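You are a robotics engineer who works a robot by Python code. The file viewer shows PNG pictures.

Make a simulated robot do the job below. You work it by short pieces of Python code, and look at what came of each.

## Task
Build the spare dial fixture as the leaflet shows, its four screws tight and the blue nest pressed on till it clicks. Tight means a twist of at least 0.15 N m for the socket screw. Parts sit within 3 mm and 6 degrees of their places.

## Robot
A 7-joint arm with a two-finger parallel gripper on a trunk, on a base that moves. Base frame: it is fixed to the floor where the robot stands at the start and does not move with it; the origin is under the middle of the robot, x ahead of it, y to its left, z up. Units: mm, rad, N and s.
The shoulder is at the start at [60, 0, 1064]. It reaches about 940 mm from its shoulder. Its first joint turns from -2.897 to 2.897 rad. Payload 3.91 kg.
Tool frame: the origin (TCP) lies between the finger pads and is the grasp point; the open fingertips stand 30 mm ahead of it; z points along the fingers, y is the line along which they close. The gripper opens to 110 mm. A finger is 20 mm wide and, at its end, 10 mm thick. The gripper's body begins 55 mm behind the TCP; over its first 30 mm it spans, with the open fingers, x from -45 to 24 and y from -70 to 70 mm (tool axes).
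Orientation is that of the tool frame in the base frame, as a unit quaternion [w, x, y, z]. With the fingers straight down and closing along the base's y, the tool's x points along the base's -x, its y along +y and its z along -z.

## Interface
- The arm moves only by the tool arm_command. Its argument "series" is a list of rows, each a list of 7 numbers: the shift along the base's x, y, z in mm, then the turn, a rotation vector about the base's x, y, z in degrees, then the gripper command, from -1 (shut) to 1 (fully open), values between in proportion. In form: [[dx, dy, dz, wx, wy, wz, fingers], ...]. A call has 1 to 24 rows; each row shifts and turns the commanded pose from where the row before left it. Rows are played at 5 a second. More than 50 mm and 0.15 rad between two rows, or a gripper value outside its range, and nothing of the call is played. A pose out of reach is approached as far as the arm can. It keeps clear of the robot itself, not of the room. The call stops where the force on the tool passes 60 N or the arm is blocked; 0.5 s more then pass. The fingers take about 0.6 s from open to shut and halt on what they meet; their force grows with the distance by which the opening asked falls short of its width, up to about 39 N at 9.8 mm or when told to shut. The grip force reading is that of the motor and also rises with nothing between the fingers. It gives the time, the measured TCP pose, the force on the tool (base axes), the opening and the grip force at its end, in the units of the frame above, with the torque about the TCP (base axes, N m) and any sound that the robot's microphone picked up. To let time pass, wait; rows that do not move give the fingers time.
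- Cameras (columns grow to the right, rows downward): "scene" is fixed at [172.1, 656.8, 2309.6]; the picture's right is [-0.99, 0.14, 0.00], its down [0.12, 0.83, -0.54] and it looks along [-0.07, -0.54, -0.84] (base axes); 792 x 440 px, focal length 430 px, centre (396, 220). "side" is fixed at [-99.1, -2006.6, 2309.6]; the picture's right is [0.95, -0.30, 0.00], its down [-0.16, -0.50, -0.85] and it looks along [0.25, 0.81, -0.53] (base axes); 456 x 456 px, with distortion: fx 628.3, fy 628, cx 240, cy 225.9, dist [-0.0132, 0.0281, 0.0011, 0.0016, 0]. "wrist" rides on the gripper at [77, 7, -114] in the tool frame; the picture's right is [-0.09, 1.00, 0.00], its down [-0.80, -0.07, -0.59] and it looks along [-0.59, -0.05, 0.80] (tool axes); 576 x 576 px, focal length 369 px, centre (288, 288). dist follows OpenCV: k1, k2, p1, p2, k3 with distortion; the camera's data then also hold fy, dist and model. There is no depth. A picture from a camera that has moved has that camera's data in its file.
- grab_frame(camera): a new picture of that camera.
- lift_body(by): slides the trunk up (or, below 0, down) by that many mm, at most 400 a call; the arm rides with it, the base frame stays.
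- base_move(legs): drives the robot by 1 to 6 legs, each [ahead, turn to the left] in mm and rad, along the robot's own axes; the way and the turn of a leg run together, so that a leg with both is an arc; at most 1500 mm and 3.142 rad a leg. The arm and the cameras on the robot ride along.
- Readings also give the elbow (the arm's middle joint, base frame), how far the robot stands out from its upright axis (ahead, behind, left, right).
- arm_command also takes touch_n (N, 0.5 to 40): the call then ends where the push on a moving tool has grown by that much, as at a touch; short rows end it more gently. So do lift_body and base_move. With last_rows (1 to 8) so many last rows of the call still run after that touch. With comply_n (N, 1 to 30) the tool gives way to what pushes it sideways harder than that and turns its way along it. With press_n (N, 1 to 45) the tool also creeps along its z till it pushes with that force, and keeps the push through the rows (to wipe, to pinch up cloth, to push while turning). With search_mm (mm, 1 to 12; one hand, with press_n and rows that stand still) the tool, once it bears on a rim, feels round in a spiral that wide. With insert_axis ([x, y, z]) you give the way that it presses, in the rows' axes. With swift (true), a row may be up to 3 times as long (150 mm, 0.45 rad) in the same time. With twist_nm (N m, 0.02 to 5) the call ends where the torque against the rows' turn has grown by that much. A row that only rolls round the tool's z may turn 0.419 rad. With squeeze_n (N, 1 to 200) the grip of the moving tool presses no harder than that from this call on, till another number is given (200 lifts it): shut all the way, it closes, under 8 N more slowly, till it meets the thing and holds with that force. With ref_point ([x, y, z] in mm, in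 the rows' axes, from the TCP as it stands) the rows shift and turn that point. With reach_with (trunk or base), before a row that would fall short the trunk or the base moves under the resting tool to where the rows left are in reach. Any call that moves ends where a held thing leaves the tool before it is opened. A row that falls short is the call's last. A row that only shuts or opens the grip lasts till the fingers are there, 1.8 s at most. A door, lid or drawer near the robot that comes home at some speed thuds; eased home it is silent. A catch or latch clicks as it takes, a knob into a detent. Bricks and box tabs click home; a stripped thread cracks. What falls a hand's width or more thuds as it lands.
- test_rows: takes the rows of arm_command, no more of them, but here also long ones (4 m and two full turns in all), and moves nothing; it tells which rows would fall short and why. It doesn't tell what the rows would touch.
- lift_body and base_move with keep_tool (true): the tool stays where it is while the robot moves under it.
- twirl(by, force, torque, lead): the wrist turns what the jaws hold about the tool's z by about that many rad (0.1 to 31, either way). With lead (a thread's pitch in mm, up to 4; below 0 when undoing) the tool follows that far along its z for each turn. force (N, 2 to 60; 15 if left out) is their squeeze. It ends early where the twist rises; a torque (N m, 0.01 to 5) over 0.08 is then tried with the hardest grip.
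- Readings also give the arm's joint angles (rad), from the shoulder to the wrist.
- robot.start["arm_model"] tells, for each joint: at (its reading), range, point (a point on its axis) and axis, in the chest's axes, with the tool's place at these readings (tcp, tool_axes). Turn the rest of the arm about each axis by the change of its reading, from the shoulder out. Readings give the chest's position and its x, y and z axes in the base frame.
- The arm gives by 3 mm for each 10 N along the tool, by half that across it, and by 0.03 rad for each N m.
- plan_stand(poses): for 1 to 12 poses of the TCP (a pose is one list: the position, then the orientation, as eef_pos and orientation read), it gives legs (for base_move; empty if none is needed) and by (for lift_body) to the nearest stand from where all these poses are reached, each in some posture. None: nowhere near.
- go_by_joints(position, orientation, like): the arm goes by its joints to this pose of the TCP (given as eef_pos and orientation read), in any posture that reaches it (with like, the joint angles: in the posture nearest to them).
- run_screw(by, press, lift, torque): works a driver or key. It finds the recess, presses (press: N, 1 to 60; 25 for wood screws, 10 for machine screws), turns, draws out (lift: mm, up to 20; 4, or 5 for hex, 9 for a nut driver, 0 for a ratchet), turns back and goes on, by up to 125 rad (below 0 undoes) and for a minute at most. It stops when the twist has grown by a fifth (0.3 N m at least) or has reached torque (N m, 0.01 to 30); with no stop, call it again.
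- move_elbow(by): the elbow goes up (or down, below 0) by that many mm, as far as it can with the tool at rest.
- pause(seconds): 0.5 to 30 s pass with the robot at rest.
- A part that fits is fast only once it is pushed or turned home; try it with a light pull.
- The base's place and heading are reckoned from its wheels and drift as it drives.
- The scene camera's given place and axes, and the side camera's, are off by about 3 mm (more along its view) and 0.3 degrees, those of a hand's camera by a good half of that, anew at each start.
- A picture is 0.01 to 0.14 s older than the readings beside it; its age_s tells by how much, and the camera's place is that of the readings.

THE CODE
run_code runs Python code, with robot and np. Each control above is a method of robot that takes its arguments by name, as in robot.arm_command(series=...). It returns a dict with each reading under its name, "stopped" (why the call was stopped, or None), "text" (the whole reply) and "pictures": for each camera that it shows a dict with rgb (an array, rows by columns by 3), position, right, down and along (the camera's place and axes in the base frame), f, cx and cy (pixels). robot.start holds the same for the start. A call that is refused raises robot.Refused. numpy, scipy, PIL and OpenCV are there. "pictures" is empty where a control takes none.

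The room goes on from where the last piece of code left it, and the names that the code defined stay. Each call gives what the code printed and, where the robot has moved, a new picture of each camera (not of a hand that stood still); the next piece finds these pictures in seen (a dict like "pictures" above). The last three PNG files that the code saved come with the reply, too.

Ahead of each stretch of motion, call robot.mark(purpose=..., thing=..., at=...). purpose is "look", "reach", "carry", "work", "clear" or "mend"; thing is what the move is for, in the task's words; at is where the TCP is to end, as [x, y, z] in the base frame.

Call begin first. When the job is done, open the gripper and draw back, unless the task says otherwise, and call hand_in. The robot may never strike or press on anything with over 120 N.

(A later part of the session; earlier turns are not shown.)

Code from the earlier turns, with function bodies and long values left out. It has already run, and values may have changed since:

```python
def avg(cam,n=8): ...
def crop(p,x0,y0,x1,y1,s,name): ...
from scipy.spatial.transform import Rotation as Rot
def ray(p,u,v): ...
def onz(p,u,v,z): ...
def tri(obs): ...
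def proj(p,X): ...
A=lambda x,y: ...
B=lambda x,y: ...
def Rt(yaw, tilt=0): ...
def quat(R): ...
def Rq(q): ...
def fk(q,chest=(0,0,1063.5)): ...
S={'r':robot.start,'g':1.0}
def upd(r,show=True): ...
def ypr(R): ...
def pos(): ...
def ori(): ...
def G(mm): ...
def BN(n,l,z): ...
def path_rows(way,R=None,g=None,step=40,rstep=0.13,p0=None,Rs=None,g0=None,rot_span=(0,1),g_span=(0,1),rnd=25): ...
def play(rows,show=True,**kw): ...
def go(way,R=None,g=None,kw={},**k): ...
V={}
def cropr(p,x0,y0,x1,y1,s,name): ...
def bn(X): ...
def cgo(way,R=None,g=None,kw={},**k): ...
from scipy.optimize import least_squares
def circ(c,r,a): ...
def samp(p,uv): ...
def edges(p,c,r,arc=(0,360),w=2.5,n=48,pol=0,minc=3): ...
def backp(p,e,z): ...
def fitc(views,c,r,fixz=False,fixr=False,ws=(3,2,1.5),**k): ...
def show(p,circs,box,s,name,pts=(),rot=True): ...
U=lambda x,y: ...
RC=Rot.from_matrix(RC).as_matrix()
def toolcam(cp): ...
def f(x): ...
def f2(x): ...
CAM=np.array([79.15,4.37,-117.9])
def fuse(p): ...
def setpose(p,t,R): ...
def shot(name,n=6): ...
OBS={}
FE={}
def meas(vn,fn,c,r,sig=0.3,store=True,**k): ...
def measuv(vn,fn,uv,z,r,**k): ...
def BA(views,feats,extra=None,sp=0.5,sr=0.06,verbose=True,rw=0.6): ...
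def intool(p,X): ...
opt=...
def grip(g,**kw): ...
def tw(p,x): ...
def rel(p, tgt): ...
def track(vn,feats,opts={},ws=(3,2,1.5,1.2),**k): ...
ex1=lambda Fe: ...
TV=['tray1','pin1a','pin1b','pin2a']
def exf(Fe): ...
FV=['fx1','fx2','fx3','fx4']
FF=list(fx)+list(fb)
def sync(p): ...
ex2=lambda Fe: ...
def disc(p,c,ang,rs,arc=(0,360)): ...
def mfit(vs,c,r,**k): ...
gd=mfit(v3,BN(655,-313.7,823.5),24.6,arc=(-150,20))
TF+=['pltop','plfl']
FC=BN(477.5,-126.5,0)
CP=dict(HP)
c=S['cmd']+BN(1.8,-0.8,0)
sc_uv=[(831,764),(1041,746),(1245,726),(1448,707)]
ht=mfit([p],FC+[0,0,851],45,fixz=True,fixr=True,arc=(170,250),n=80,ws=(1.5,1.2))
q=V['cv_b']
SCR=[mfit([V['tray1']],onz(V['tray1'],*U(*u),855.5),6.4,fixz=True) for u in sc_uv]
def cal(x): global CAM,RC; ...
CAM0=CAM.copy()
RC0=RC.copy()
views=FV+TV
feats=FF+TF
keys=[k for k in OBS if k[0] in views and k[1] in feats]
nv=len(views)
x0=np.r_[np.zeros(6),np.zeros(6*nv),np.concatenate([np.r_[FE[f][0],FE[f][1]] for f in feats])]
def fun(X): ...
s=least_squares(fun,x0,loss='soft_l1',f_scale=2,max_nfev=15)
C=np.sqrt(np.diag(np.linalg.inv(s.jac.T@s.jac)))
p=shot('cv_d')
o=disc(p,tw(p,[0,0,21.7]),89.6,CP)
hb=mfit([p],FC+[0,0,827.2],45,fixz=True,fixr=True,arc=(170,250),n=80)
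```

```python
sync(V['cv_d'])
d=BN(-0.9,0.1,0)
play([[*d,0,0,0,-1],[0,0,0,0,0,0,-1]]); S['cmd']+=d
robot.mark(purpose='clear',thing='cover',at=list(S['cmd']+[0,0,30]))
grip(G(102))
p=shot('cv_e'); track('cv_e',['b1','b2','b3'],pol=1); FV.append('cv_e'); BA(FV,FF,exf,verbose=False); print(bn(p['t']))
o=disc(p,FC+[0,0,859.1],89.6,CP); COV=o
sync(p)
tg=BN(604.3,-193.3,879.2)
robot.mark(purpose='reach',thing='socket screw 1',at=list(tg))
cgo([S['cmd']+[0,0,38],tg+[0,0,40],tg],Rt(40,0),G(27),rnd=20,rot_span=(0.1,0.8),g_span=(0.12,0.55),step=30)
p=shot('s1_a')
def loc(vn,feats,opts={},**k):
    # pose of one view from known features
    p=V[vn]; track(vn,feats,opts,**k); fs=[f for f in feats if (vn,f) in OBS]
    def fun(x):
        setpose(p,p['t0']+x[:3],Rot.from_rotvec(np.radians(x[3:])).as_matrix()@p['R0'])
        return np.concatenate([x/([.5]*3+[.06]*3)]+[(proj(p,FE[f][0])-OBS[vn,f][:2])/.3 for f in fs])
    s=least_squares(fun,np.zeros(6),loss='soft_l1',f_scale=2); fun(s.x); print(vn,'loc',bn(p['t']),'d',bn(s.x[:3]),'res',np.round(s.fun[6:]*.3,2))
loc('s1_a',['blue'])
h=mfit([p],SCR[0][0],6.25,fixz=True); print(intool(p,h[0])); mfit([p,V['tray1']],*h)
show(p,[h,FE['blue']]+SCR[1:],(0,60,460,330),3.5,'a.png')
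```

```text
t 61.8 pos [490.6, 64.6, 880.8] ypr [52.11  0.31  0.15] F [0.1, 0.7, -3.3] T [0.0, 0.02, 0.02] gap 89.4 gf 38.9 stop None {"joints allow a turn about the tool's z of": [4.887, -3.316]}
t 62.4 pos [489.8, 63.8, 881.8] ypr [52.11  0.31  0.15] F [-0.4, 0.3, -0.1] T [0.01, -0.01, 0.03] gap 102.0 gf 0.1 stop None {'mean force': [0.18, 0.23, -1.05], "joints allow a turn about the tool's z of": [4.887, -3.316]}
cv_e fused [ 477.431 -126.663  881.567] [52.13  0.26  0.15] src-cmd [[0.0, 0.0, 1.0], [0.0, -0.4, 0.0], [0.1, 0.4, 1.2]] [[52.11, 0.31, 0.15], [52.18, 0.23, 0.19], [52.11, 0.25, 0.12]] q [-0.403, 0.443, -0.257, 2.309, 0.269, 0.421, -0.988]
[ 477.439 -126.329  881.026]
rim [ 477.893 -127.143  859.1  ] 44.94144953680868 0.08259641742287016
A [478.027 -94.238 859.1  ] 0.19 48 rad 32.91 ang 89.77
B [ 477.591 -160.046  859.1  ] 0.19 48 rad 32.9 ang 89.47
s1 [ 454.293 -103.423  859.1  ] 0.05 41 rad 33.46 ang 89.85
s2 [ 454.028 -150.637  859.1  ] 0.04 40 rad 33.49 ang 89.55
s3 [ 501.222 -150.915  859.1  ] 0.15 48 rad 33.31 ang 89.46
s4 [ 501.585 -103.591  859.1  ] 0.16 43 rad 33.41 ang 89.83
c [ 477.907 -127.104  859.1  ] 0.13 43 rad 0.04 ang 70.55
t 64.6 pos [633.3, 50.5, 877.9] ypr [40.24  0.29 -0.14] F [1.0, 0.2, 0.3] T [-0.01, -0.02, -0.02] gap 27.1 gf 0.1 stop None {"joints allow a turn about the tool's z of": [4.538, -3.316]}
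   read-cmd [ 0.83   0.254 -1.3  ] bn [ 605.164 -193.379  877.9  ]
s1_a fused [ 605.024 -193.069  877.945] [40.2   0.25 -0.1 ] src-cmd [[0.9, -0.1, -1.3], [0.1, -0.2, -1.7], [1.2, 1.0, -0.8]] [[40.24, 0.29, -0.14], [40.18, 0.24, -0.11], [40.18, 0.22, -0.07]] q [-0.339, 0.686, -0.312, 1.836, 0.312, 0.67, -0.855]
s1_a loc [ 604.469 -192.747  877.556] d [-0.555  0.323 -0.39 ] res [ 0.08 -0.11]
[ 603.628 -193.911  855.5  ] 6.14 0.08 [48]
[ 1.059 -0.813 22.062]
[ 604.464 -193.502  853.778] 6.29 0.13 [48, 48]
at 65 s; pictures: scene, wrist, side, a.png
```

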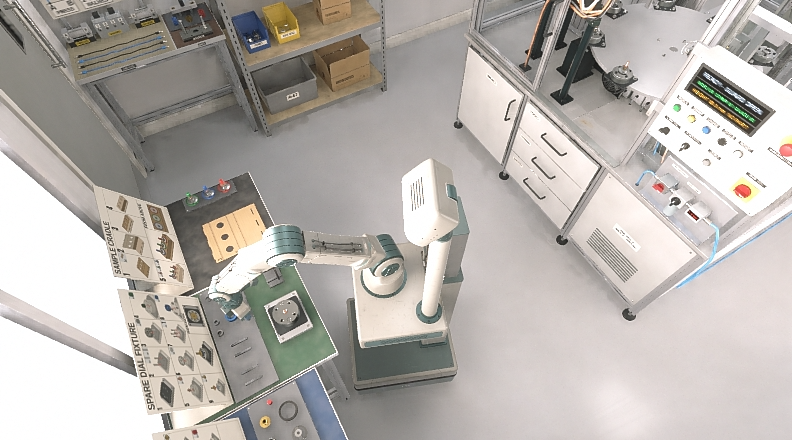

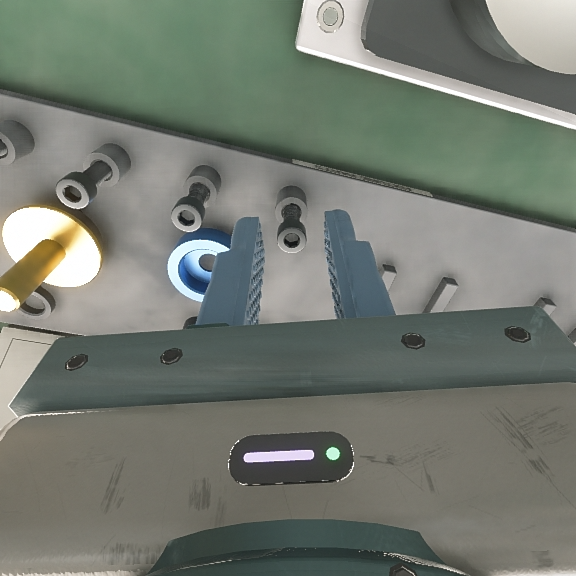

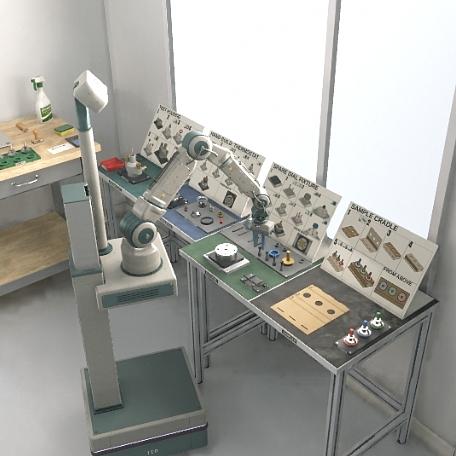

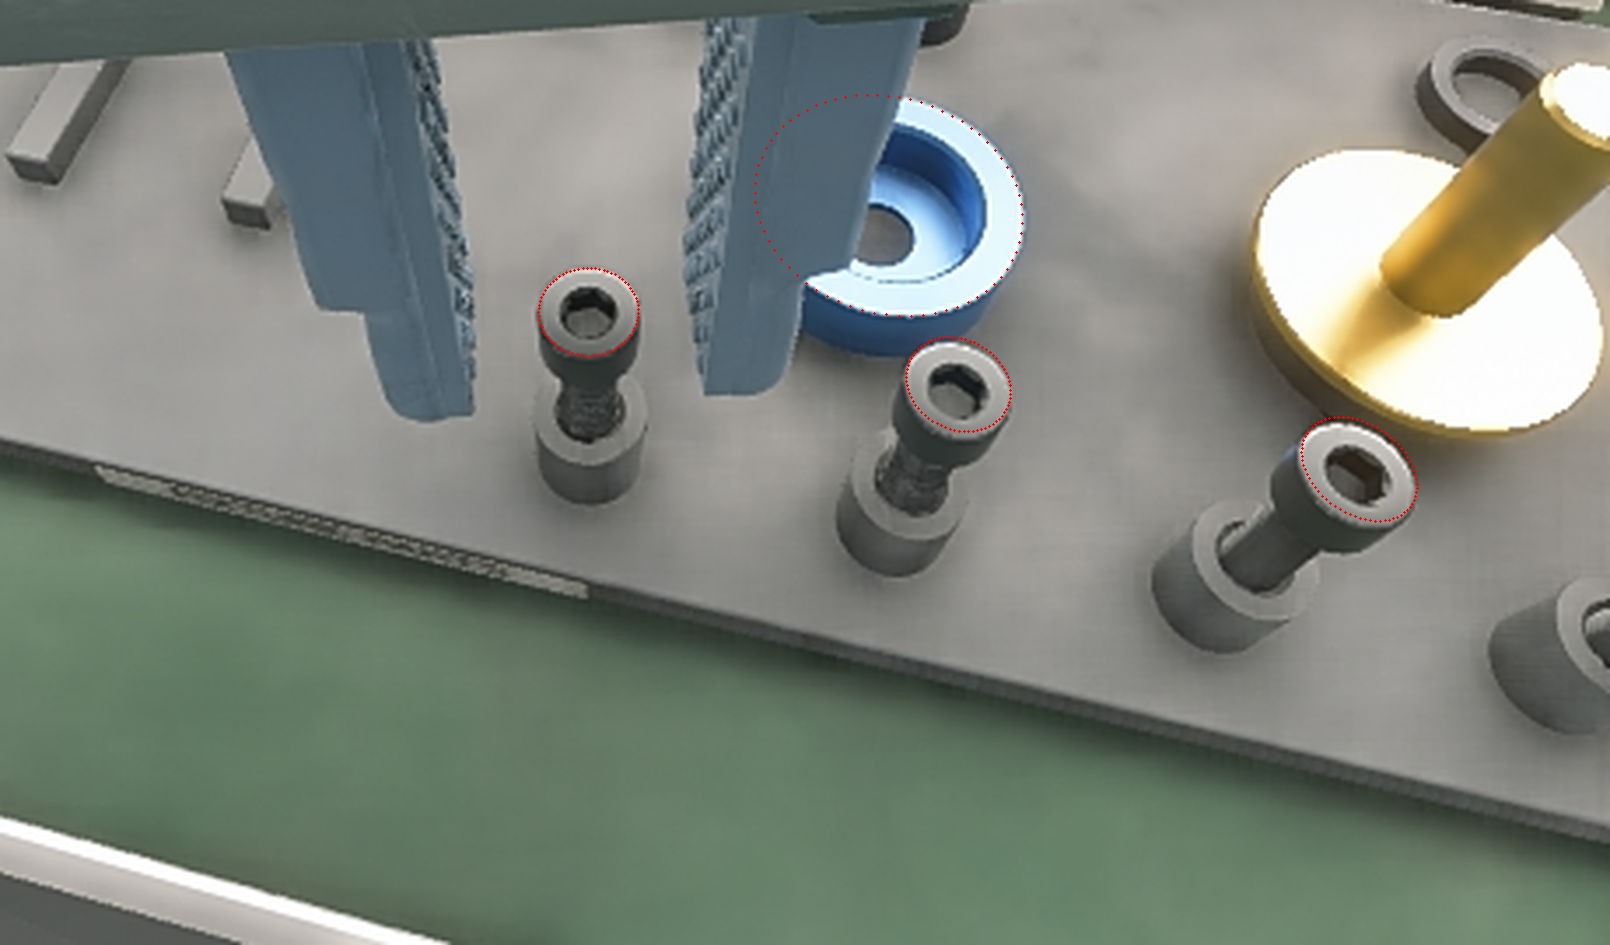

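```python
FE['gold']=gd; opt['gold']={}
for v in('tray1','pin2a','sp_a','pl_a'): track(v,['gold'],n=96)
track('s1_a',['gold'],n=96); track('s1_a',['b3'],pol=1)
for i in range(4): FE['sc%d'%i]=SCR[i]
track('tray1',['sc0','sc1','sc2','sc3']); track('s1_a',['sc0','sc1','sc2'],pol=-1); track('cv_b',['sc0'],pol=-1,ws=(4,2,1.5))
TV.append('s1_a'); TF+=['gold','sc0','sc1','sc2','sc3']
BA(FV+TV,FF+TF,lambda Fe:exf(Fe)+ex2(Fe),verbose=False)
for k in ['gold','blue','bluehole','bolt','sc0','sc1','sc2','sc3']+FF: print(k,bn(FE[k][0]),round(FE[k][1],2),[round(float(np.linalg.norm(proj(V[v],FE[k][0])-OBS[v,g][:2])),2) for v,g in OBS if g==k][:8])
p=V['s1_a']; print(bn(p['t']),intool(p,FE['sc0'][0]))
show(p,[FE[k] for k in ('sc0','sc1','sc2','gold','blue')]+[(FE[k][0]-[0,0,8],6.5) for k in ('sc0','sc1','sc2')]+[(np.r_[FE[k][0][:2],807.3],8.5) for k in ('sc0','sc1','sc2')],(40,130,330,270),5.5,'a.png')
```

```text
drop sc0 0 6.2982579666690475
gold [ 654.884 -313.722  823.7  ] 24.7 [0.29, 0.3, 0.58, 0.36, 0.26]
blue [ 653.146 -232.119  821.572] 21.56 [0.08, 0.02, 0.05, 0.18, 0.05, 0.08, 0.08]
bluehole [ 653.116 -232.129  810.861] 6.49 [0.13, 0.03, 0.05, 0.12, 0.21, 0.16]
bolt [ 727.509 -372.551  808.379] 2.95 [0.1, 0.06, 0.12, 0.05]
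sc0 [ 604.633 -193.628  853.978] 6.19 [0.37, 0.27]
sc1 [ 604.308 -239.203  853.788] 6.19 [0.19, 0.13]
sc2 [ 603.896 -284.733  853.67 ] 6.25 [0.27, 0.15]
sc3 [ 603.338 -329.619  855.516] 6.2 [0.0]
hA [477.191 -94.11  827.66 ] 7.14 [0.0]
hB [ 476.73  -160.057  827.66 ] 5.99 [0.13, 0.08, 0.07]
h1 [ 453.862 -103.272  827.587] 4.43 [0.24, 0.52, 0.46, 0.43, 0.19]
h2 [ 453.331 -150.345  827.735] 4.42 [0.52, 0.11, 0.1, 0.18, 0.29]
h3 [ 500.524 -151.058  827.658] 4.59 [0.04, 0.07, 0.09]
b1 [429.777 -57.658 815.807] 5.43 [0.19, 0.14, 0.21, 0.18, 0.17, 0.15, 0.09, 0.15]
b2 [ 428.334 -195.524  815.809] 5.45 [0.11, 0.1, 0.15, 0.2, 0.14, 0.11, 0.05, 0.09]
b3 [ 524.419 -196.671  815.829] 5.52 [0.14, 0.12, 0.08, 0.19, 0.07, 0.14, 0.14, 0.18]
b4 [525.799 -58.643 815.808] 5.47 [0.12, 0.18, 0.1, 0.3, 0.16, 0.12, 0.06, 0.01]
h4 [ 500.98  -103.629  827.658] 4.6 [0.07, 0.06]
[ 604.651 -192.748  877.577] [ 0.185 -0.799 23.602]
at 65 s; pictures: a.png
```

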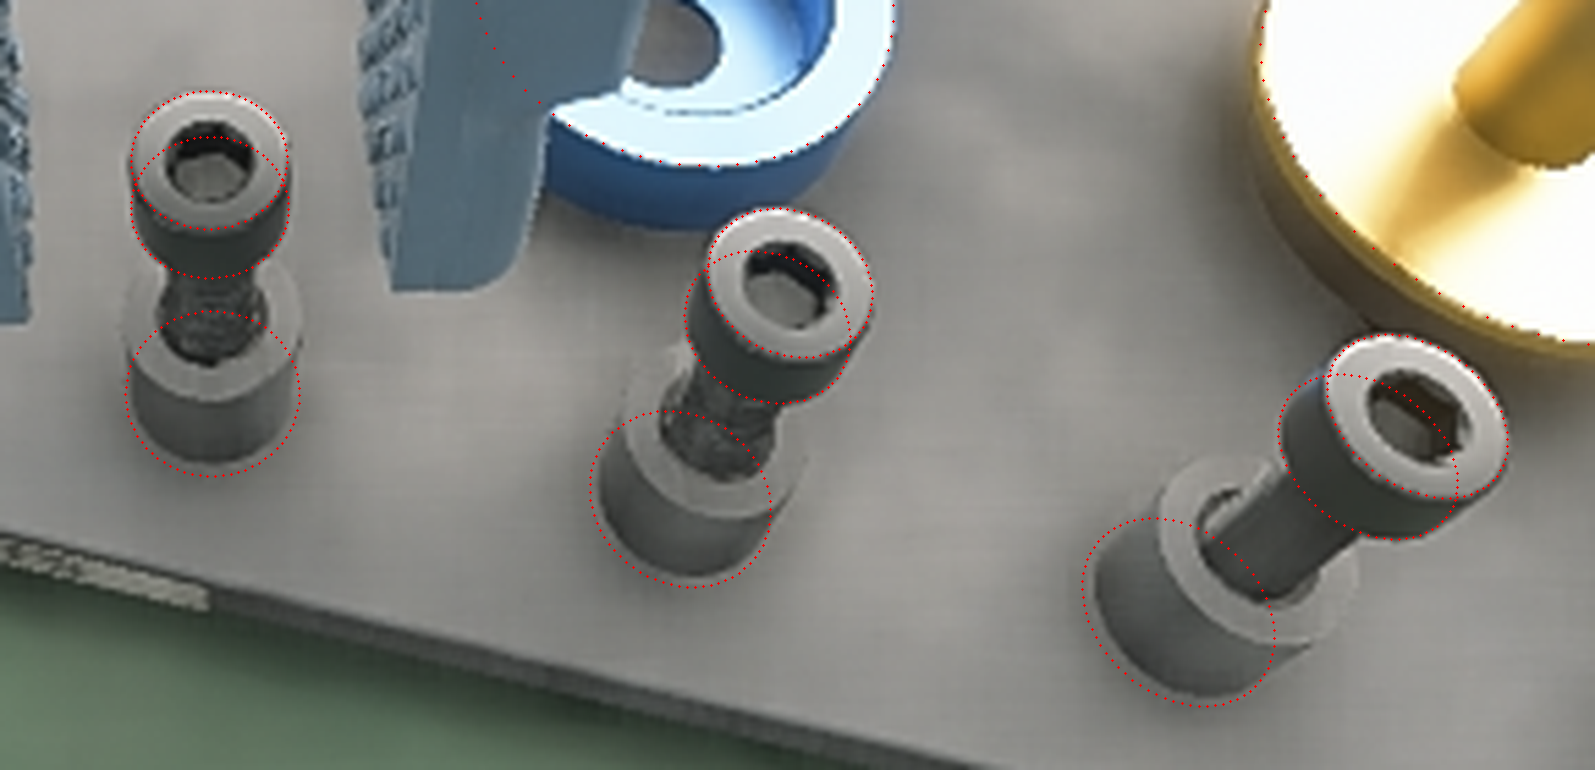

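```python
sync(V['s1_a'])
cgo(S['cmd']+V['s1_a']['Rt']@np.array([0.2,-0.8,0]),g=G(18)); grip(-1)
FC=np.mean([FE[k][0] for k in('h1','h2','h3','h4')],0)*[1,1,0]
tg=np.r_[FE['h4'][0][:2],934]
robot.mark(purpose='carry',thing='socket screw 1',at=list(np.r_[tg[:2],897]))
cgo([S['cmd']+[0,0,68],tg+[0,0,14],tg],Rt(40,0),rnd=30,step=30)
p=shot('s1_b'); loc('s1_b',['b1','b2','b3'],pol=1)
o=disc(p,FC+[0,0,859.5],89.6,{k:CP[k] for k in('s1','s2','s3')})
h=mfit([p],tw(p,[0,0,23.6]),6.2,fixz=True,pol=-1); print('head',intool(p,h[0]),'hole',intool(p,FE['h4'][0]),intool(p,FE['h4'][0]+[0,0,32]),'cover off',bn(o['rim'][0]-FC))
show(p,[h,(tw(p,[0,0,69]),4),(tw(p,[0,0,31.6]),6.5),(FE['h4'][0]+[0,0,31.9],5.5)],(240,165,350,265),11,'a.png')
```

```text
t 65.2 pos [634.7, 49.1, 876.9] ypr [40.24  0.25 -0.03] F [0.0, 0.4, -0.1] T [0.04, -0.02, 0.02] gap 17.9 gf 0.0 stop None {"joints allow a turn about the tool's z of": [4.538, -3.316]}
   read-cmd [ 1.751 -1.049 -0.679] bn [ 605.929 -195.205  876.9  ]
t 65.8 pos [634.7, 49.3, 877.0] ypr [40.24  0.25 -0.03] F [-0.3, 0.5, 0.4] T [-0.01, 0.03, -0.01] gap 12.0 gf 39.1 stop None {'mean force': [-0.11, 0.01, 0.33], "joints allow a turn about the tool's z of": [4.538, -3.316]}
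t 68.1 pos [503.3, 92.5, 934.4] ypr [40.13 -0.12  0.32] F [-0.3, 0.1, -0.3] T [0.01, 0.02, 0.01] gap 12.0 gf 39.1 stop None {"joints allow a turn about the tool's z of": [4.538, -3.665]}
   read-cmd [ 0.434 -1.549  0.4  ] bn [ 500.794 -105.227  934.4  ]
s1_b fused [ 500.655 -104.476  934.915] [40.12 -0.22  0.22] src-cmd [[-0.2, -1.6, 0.4], [-0.3, -1.3, 0.6], [-0.5, 0.4, 1.7]] [[40.13, -0.12, 0.32], [40.11, -0.3, 0.18], [40.11, -0.25, 0.15]] q [-0.536, 0.344, -0.333, 2.232, 0.209, 0.59, -0.653]
drop b2 0 5.45034372871028
s1_b loc [ 500.49  -104.712  934.748] d [-0.164 -0.236 -0.166] res [-0.06 -0.03  0.03 -0.02]
rim [ 477.841 -126.975  859.5  ] 44.89071855249819 0.06715434461219516
s1 [ 454.264 -103.239  859.5  ] 0.04 20 rad 33.46 ang 89.81
s2 [ 454.01  -150.439  859.5  ] 0.04 44 rad 33.44 ang 89.55
s3 [ 501.209 -150.689  859.5  ] 0.17 46 rad 33.29 ang 89.58
[ 500.809 -104.497  911.149] 6.19 0.08 [44]
head [-0.28   0.018 23.601] hole [ -0.391   0.479 107.095] [-0.512  0.599 75.096] cover off [  0.667   0.101 859.5  ]
at 68 s; pictures: scene, wrist, side, a.png
```

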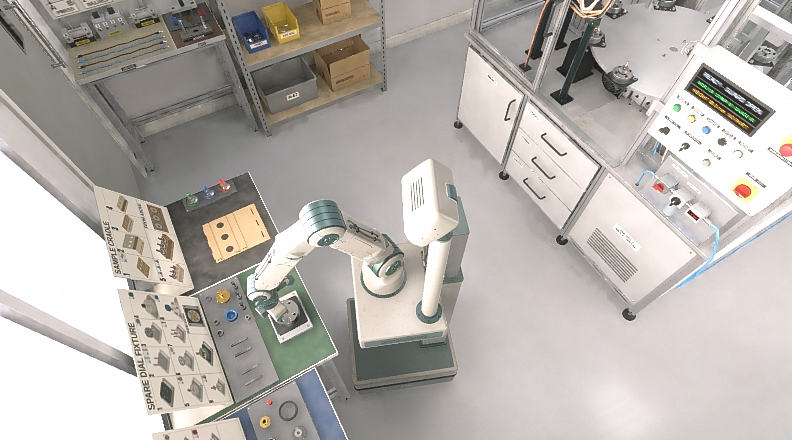

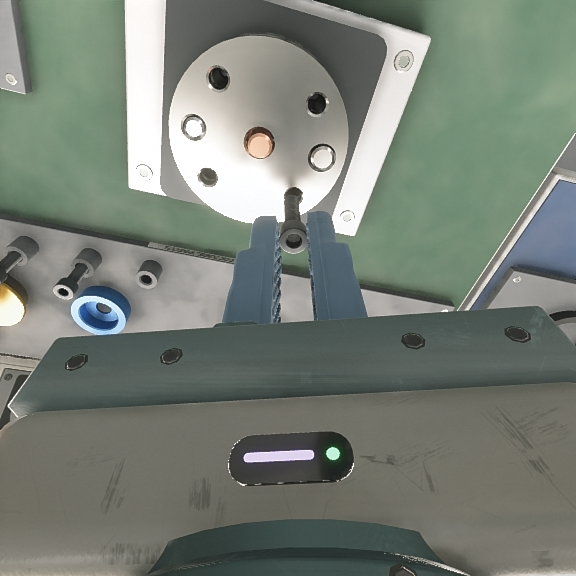

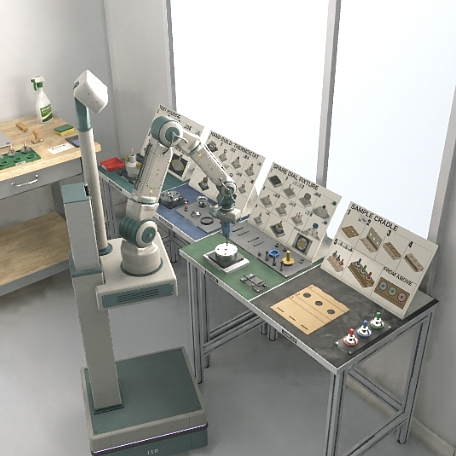

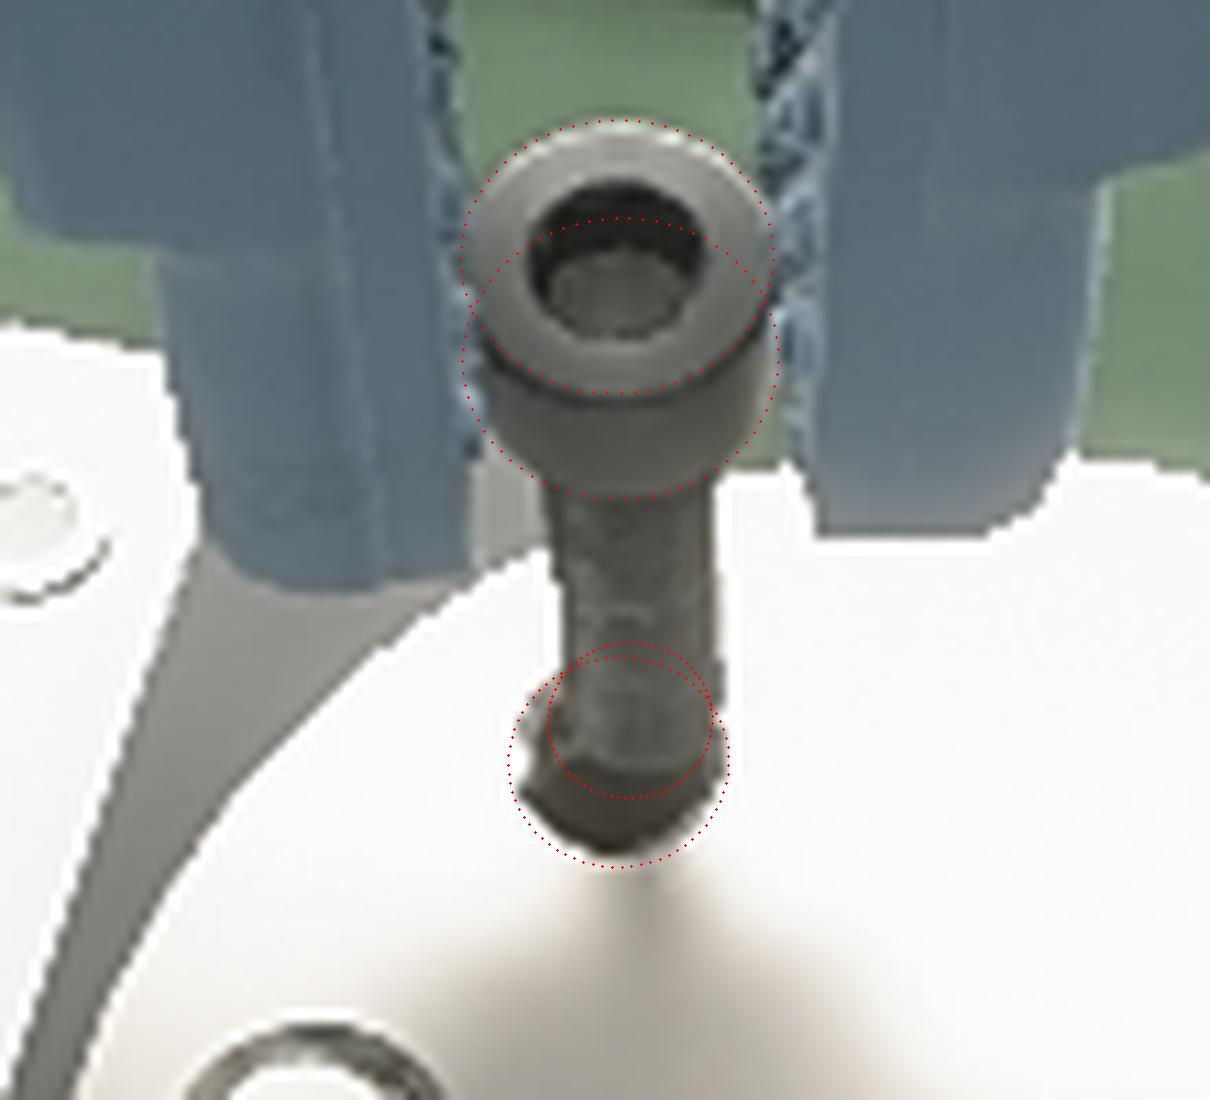

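```python
sync(V['s1_b'])
c=S['cmd']+V['s1_b']['Rt']@np.array([-0.3,0.9,0])
r=cgo([c+[0,0,-3],c+[0,0,-42]],Rt(40.1,0),step=5,rnd=1,rot_span=(0.2,0.6),kw=dict(touch_n=6))
p=shot('s1_c'); loc('s1_c',['b1','b3','b4'],pol=1)
o=disc(p,FC+[0,0,859.5],89.6,{k:CP[k] for k in('s1','s2','s3')})
h=mfit([p],tw(p,[0,0,23.4]),6.2,fixz=True,pol=-1); print('head',intool(p,h[0]),'hole',intool(p,FE['h4'][0]),intool(p,FE['h4'][0]+[0,0,32]),'cover off',bn(o['rim'][0]-FC))
show(p,[h,(FE['h4'][0]+[0,0,31.9],5.5)],(240,165,350,265),9,'a.png')
```

```text
t 70.5 pos [502.0, 95.4, 899.4] ypr [39.62 -0.18 -0.19] F [-0.8, -0.4, 0.4] T [-0.01, 0.0, -0.08] gap 10.6 gf 39.2 stop stopped in row 10: the force on the tool changed by as much as was asked; the commanded pose now lies on the row's line, as far along as the tool got {"joints allow a turn about the tool's z of": [4.538, -3.665], 'stopped in row 10': "the force on the tool changed by as much as was asked; the commanded pose now lies on the row's line, as far along as the tool got"}
   read-cmd [0. 0. 0.] bn [ 500.69 -102.05  899.4 ]
s1_c fused [ 500.306 -102.83   898.896] [39.59 -0.22 -0.23] src-cmd [[0.0, 0.0, 0.0], [-0.4, -1.8, -0.7], [-0.8, -0.6, -0.8]] [[39.62, -0.18, -0.19], [39.55, -0.27, -0.25], [39.59, -0.22, -0.26]] q [-0.534, 0.429, -0.326, 2.253, 0.283, 0.49, -0.705]
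drop b4 38 4.44423592110062
s1_c loc [ 500.128 -103.593  898.854] d [-0.178 -0.764 -0.042] res [-0.09 -0.12 -0.01  0.1 ]
rim [ 477.671 -126.861  859.5  ] 44.821993330280314 0.05739266032838941
s1 [ 454.146 -103.207  859.5  ] 0.04 19 rad 33.36 ang 89.84
s2 [ 453.868 -150.23   859.5  ] 0.03 41 rad 33.36 ang 89.47
s3 [ 501.062 -150.521  859.5  ] 0.15 48 rad 33.27 ang 89.67
[ 499.518 -103.963  875.455] 6.17 0.05 [37]
head [ 0.783 -0.069 23.397] hole [-0.527  0.024 71.2  ] [-0.651 -0.116 39.2  ] cover off [  0.496   0.215 859.5  ]
at 71 s; pictures: scene, wrist, side, a.png
```

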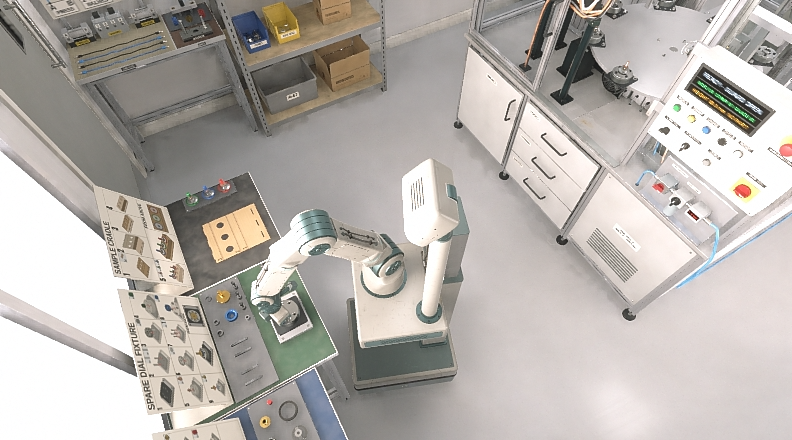

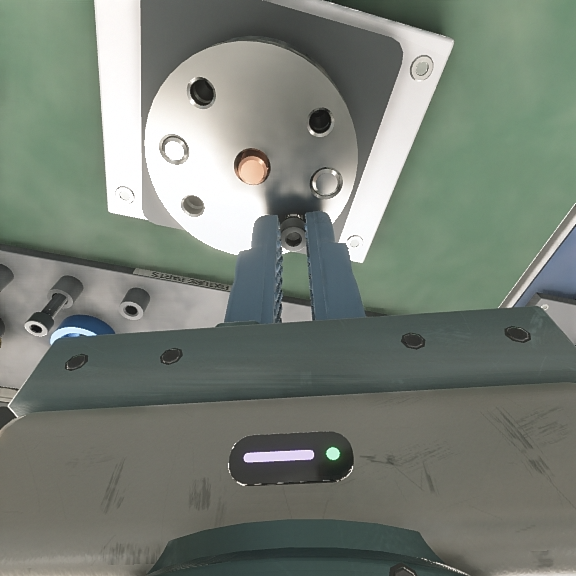

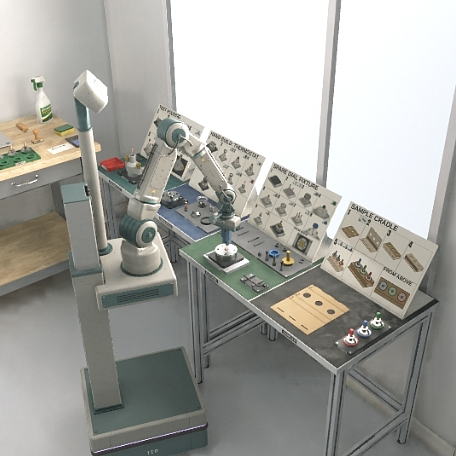

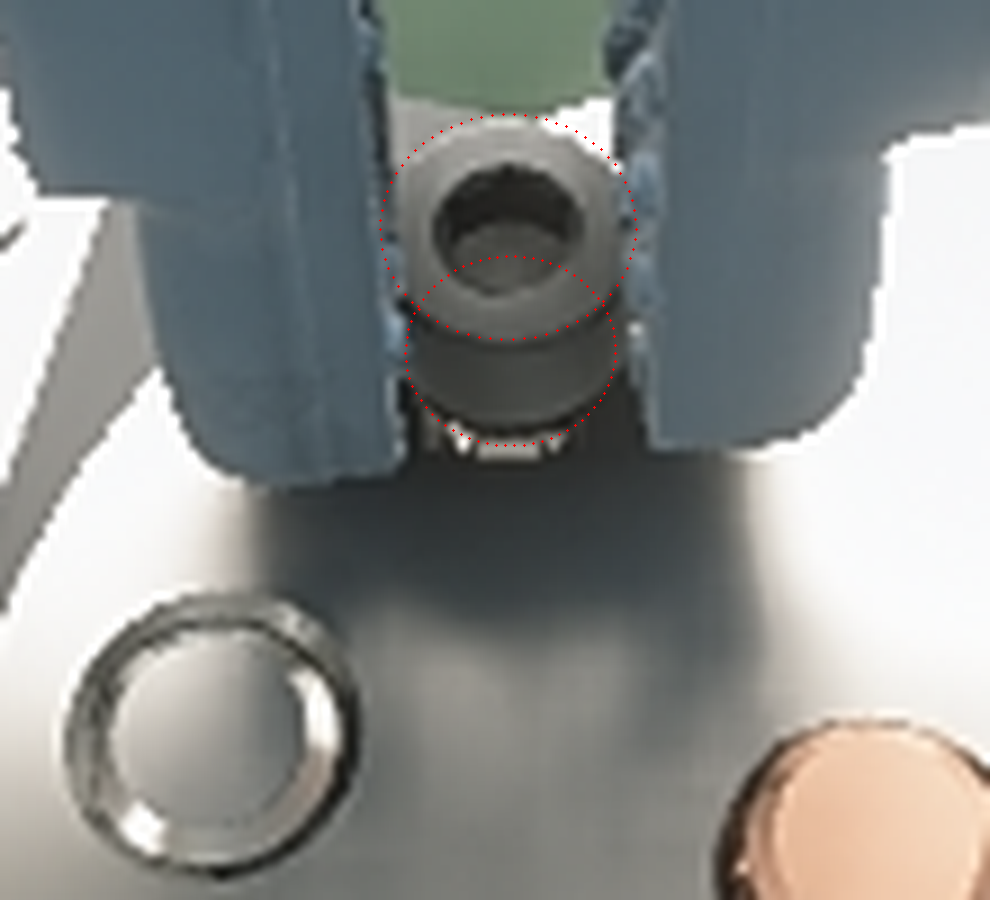

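```python
robot.mark(purpose='work',thing='socket screw 1',at=list(np.r_[FE['h4'][0][:2],892]))
r=upd(robot.twirl(by=12.57,force=15,torque=0.25,lead=1.25)); print(r['text'])
S['g']=G(r['finger_gap']); S['cmd']=pos(); S['cR']=ori()
p=shot('s1_d')
show(p,[FE[k] for k in('b1','b2','b3','b4')]+[(np.r_[FE['h4'][0][:2],871],6.2)],(0,0,576,330),2.8,'a.png')
```

```text
t 94.4 pos [503.8, 94.8, 896.6] ypr [-140.95   -0.08    0.22] F [0.1, 0.8, -0.8] T [0.01, -0.01, -0.01] gap 18.9 gf 0.0 stop None {'mean force': [-0.34, -0.2, 0.18], 'fingers rolled': 12.566, 'strokes': 5}
t: 94.4
eef_pos: [503.8, 94.8, 896.6]
orientation: [0.002, 0.942, 0.334, 0.0]
force: [0.1, 0.8, -0.8]
mean force: [-0.34, -0.2, 0.18]
torque: [0.01, -0.01, -0.01]
finger_gap: 18.9
gripper_force: 0.0
joint angles: [-0.932, 0.56, -0.805, 2.25, 0.723, 0.609, 2.046]
elbow: [287.6, 163.8, 1372.2]
trunk travel left (down, up): [-509.0, 101.0]
robot x, y, heading: [74.7, 3.0, 0.006]
stands out: [522.0, 250.0, 258.0, 258.0]
chest position: [72.0, -0.5, 1063.5]
chest axes: [[1.0, 0.0008, -0.0001], [-0.0008, 1.0, -0.0001], [0.0001, 0.0001, 1.0]]
fingers rolled: 12.566
strokes: 5
s1_d fused [ 500.554 -103.21   896.491] [-141.01   -0.11    0.2 ] src-cmd [[0.0, 0.0, 0.0], [-2.0, -0.8, -0.4], [-2.8, 1.1, 0.1]] [[-140.95, -0.08, 0.22], [-141.12, -0.13, 0.24], [-140.95, -0.13, 0.14]] q [-0.932, 0.56, -0.805, 2.25, 0.723, 0.609, 2.046]
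at 94 s; pictures: scene, wrist, side, a.png
```

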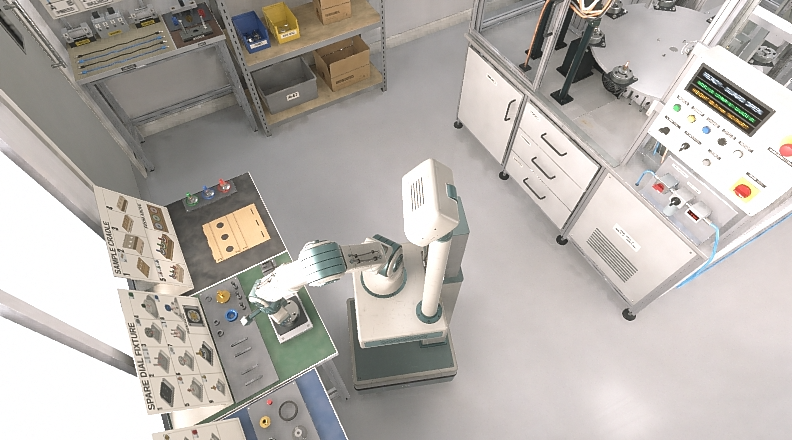

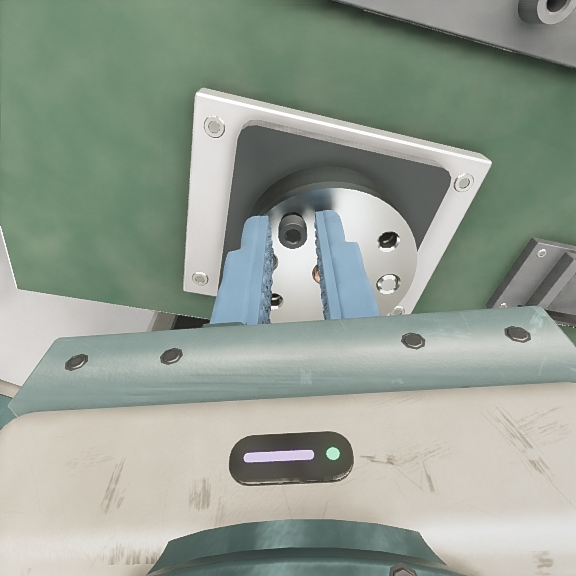

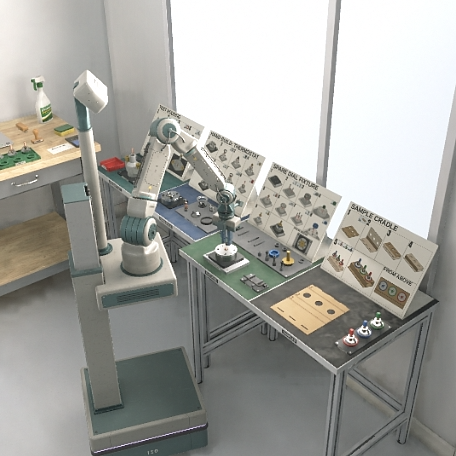

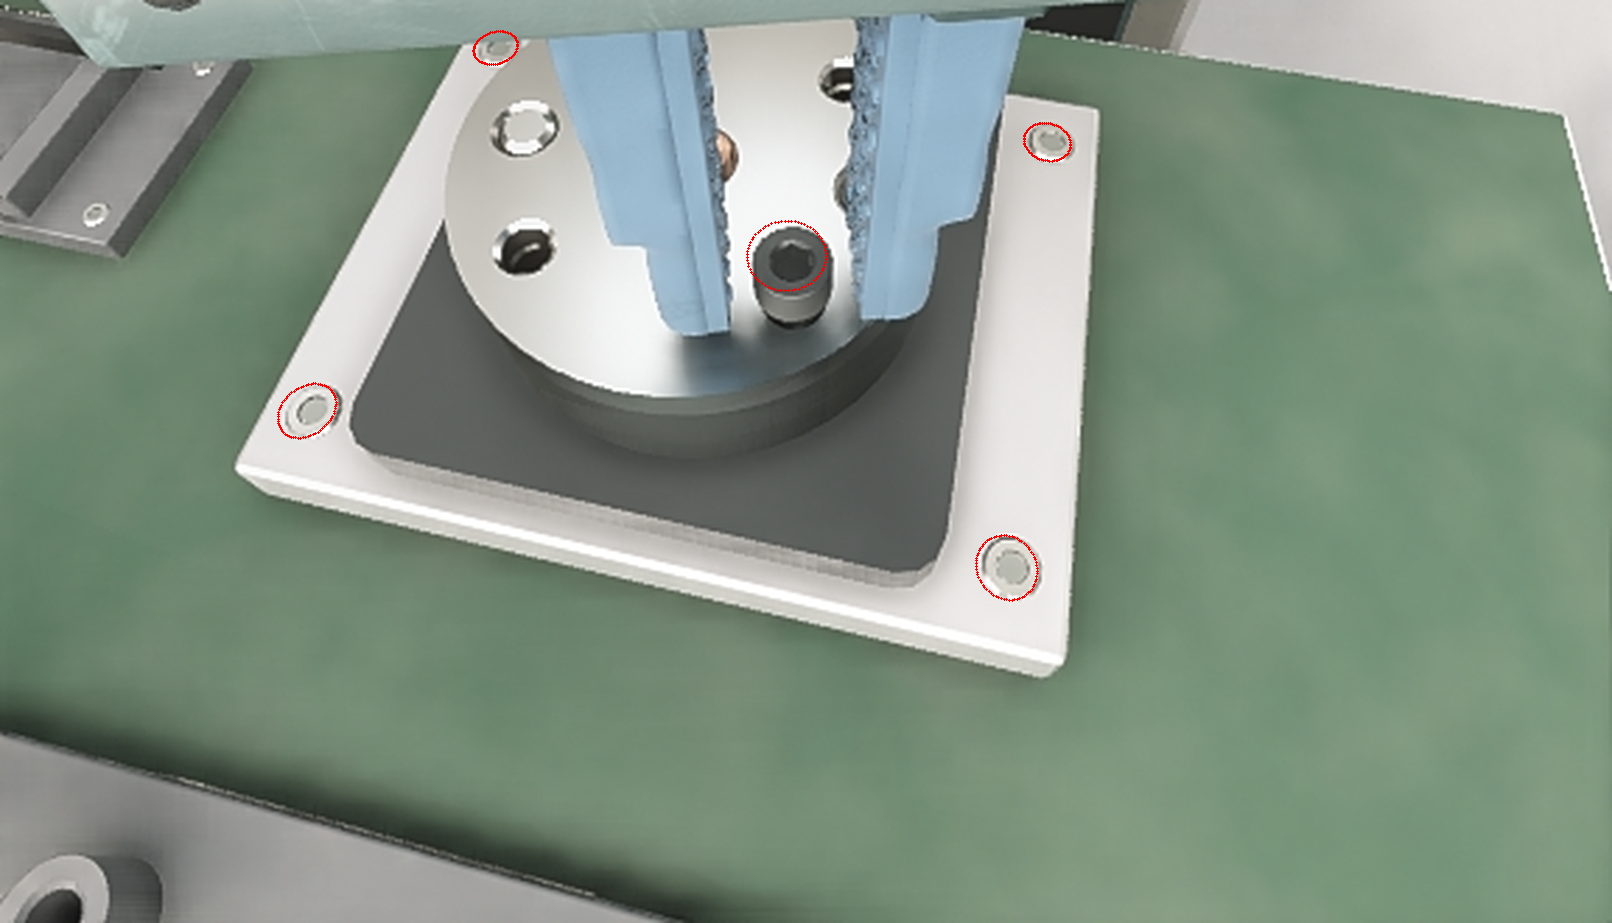

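```python
def headz(vn,hk,z0,uv=None,pol=0):
    p=V[vn]; a=FE[hk][0]
    c0=np.r_[a[:2],z0] if uv is None else onz(p,*uv,z0)
    c,r,e,E=fitc([p],c0,6.2,fixz=True,pol=pol,ws=(2.5,1.5,1.2))
    c2,r2,e2,E=fitc([p],c,3.2,fixz=True,pol=1,ws=(1.5,1.2))
    out=[]
    for cc in (c,c2):
        o,d=ray(p,*proj(p,cc)); t=((a-o)[:2]@d[:2])/(d[:2]@d[:2]); X=o+t*d; out.append(X)
    print(vn,hk,'head top z',round(out[0][2],2),round(out[1][2],2),'side off',round(np.linalg.norm((out[1]-a)[:2]),2),'r',round(r,2),round(r2,2),'in tool',intool(p,out[1]))
    return (c,r),(c2,r2)
p=V['s1_d']; loc('s1_d',['b1','b3','b4'],pol=1)
o=disc(p,FC+[0,0,859.5],89.6,{k:CP[k] for k in('s3',)}); print(bn(o['rim'][0]-FC))
h=headz('s1_d','h4',871,uv=(293,229.5)); headz('s1_c','h4',873.5)
show(p,list(h)+[o['rim'],o['s3'],(np.r_[FE['h4'][0][:2],859.5],5.5)]+[FE[k] for k in('b1','b2','b3','b4')],(180,100,490,320),5,'a.png')
cropr(p,255,195,335,265,12,'b.png')
```

```text
s1_d loc [ 500.831 -104.048  896.487] d [ 0.277 -0.838 -0.004] res [-0.03 -0.81  0.29  0.14 -0.08  0.25]
rim [ 479.164 -126.586  859.5  ] 44.58358398265751 0.09525722742694143
s3 [ 502.264 -150.504  859.5  ] 0.09 31 rad 33.25 ang 89.0
[  1.99   0.49 859.5 ]
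s1_d h4 head top z 861.63 863.77 side off 0.26 r 6.38 3.38 in tool [ 0.301 -0.241 32.717]
s1_c h4 head top z 872.66 872.33 side off 0.1 r 6.17 3.62 in tool [-0.706 -0.069 26.532]
at 94 s; pictures: a.png, b.png
```

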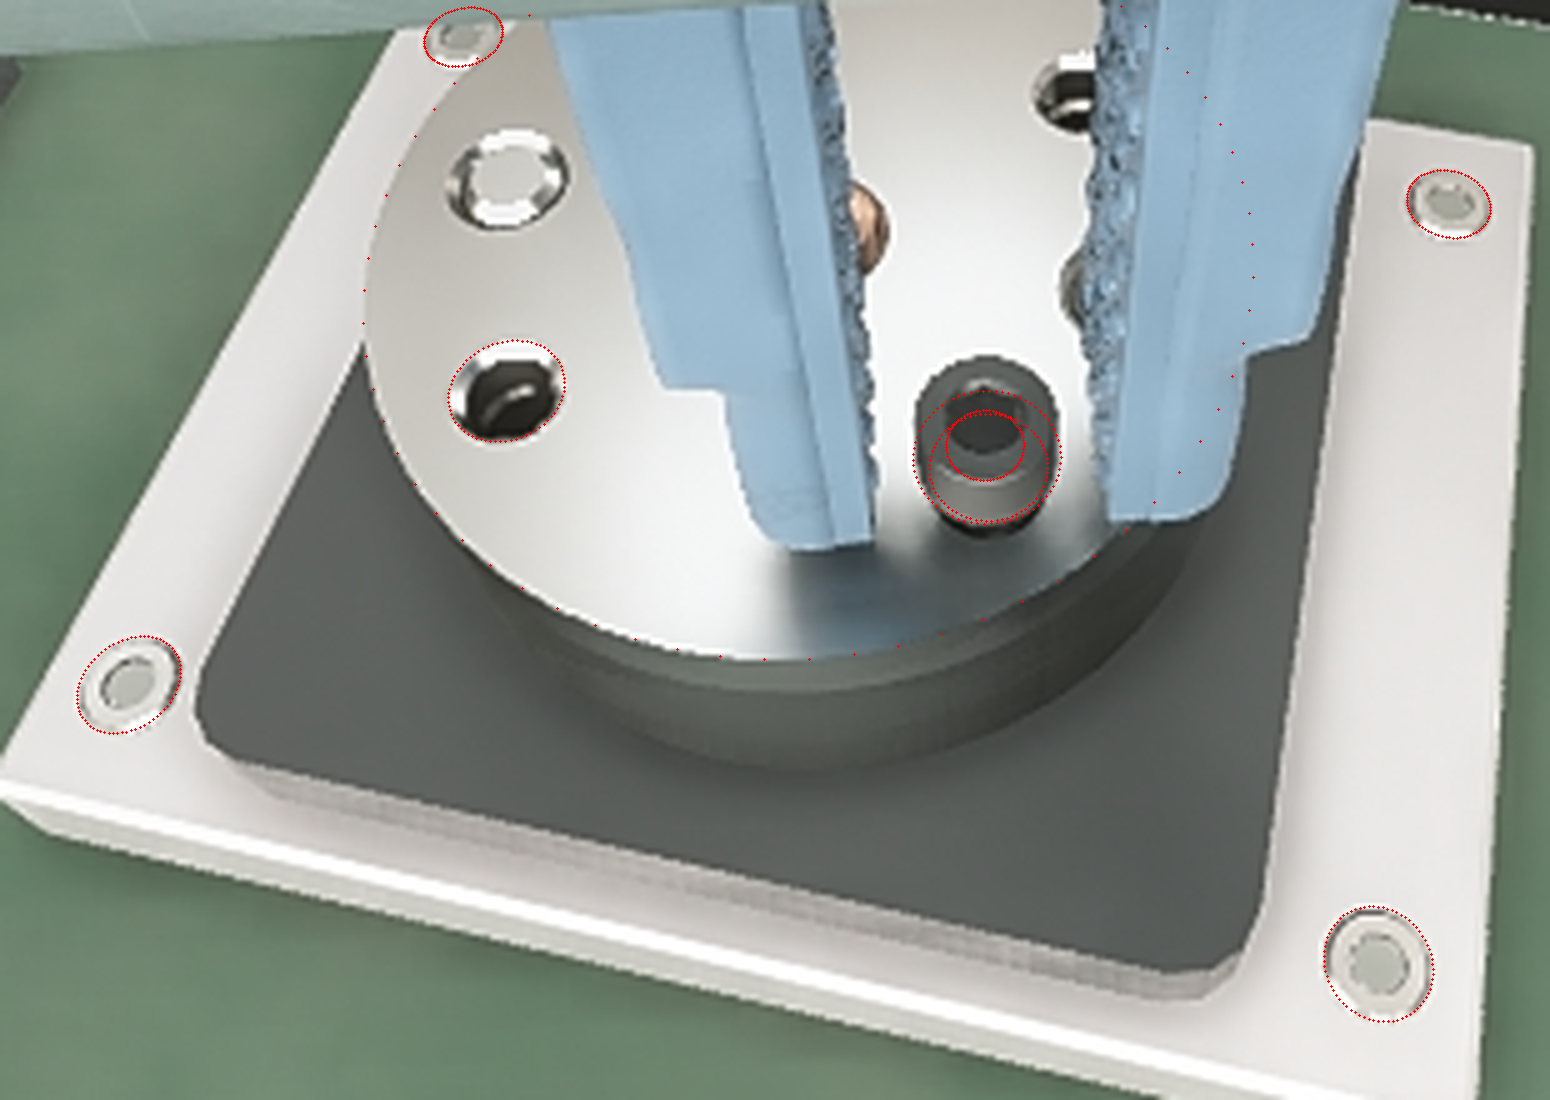

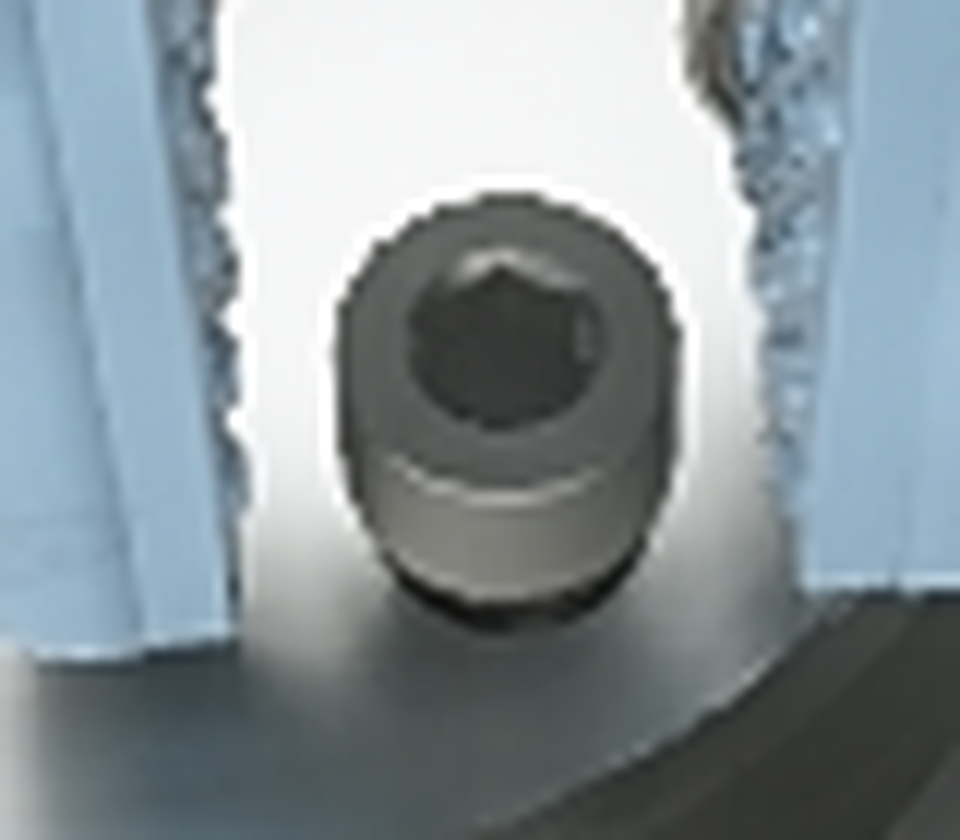

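```python
FE['crim']=(FC+BN(0.6,0.1,859.3),45); FE['cs3']=(FE['h3'][0]+BN(0.6,0.2,31.6),5.5)
cvs=['cv_e','s1_b','s1_c','s1_d']
for v in cvs:
    print(v,[np.round(x,2) for x in meas(v,'crim',*FE['crim'],sig=0.2,ws=(5,3,2,1.5),n=160)[1:]]); 
FV+=['s1_b','s1_c','s1_d']; FF+=['crim']
BA(FV,FF,lambda Fe:exf(Fe)[:-1]+[(Fe['crim'][1]-45)/0.15],verbose=False)
for k in FF: print(k,bn(FE[k][0]),round(FE[k][1],2),[round(float(np.linalg.norm(proj(V[v],FE[k][0])-OBS[v,g][:2])),2) for v,g in OBS if g==k][-5:])
for v in cvs: print(v,bn(V[v]['t']),bn(V[v]['t']-V[v]['t0']))
h=headz('s1_d','h4',871,uv=(292.7,236.7)); headz('s1_c','h4',873.5)
show(V['s1_d'],list(h)+[FE['crim'],(np.r_[FE['h4'][0][:2],FE['crim'][0][2]],5.5)]+[FE[k] for k in('b1','b2','b3','b4')],(180,100,490,320),5,'a.png')
```

```text
cv_e [np.float64(44.9), np.float64(0.08), np.int64(151)]
s1_b [np.float64(44.94), np.float64(0.06), np.int64(160)]
s1_c [np.float64(44.89), np.float64(0.06), np.int64(145)]
s1_d [np.float64(44.56), np.float64(0.1), np.int64(118)]
hA [477.258 -93.99  827.637] 7.14 [0.0]
hB [ 476.793 -159.947  827.637] 5.99 [0.13, 0.08, 0.07]
h1 [ 453.923 -103.155  827.562] 4.43 [0.24, 0.52, 0.46, 0.44, 0.19]
h2 [ 453.393 -150.239  827.707] 4.42 [0.52, 0.11, 0.11, 0.19, 0.28]
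h3 [ 500.591 -150.947  827.635] 4.59 [0.04, 0.07, 0.09]
b1 [429.834 -57.528 815.777] 5.41 [0.22, 0.19, 0.12, 0.19, 0.89]
b2 [ 428.391 -195.426  815.78 ] 5.45 [0.08, 0.03, 0.07, 0.09, 0.04]
b3 [ 524.493 -196.557  815.783] 5.54 [0.17, 0.45, 0.07, 0.06, 0.23]
b4 [525.917 -58.497 815.753] 5.47 [0.15, 0.07, 0.03, 0.03, 0.16]
h4 [ 501.055 -103.515  827.635] 4.61 [0.07, 0.06]
crim [ 478.3   -126.81   858.184] 45.11 [0.11, 0.06, 0.08, 0.15]
cv_e [ 477.43  -126.154  880.876] [-0.001  0.509 -0.691]
s1_b [ 500.572 -104.548  934.709] [-0.083 -0.073 -0.205]
s1_c [ 500.236 -103.518  898.843] [-0.07  -0.688 -0.053]
s1_d [ 500.891 -103.832  896.673] [ 0.336 -0.622  0.182]
s1_d h4 head top z 869.34 868.66 side off 0.08 r 6.2 3.42 in tool [ 0.277 -0.31  28.007]
s1_c h4 head top z 872.67 872.34 side off 0.06 r 6.16 3.61 in tool [-0.687 -0.066 26.502]
at 94 s; pictures: a.png
```

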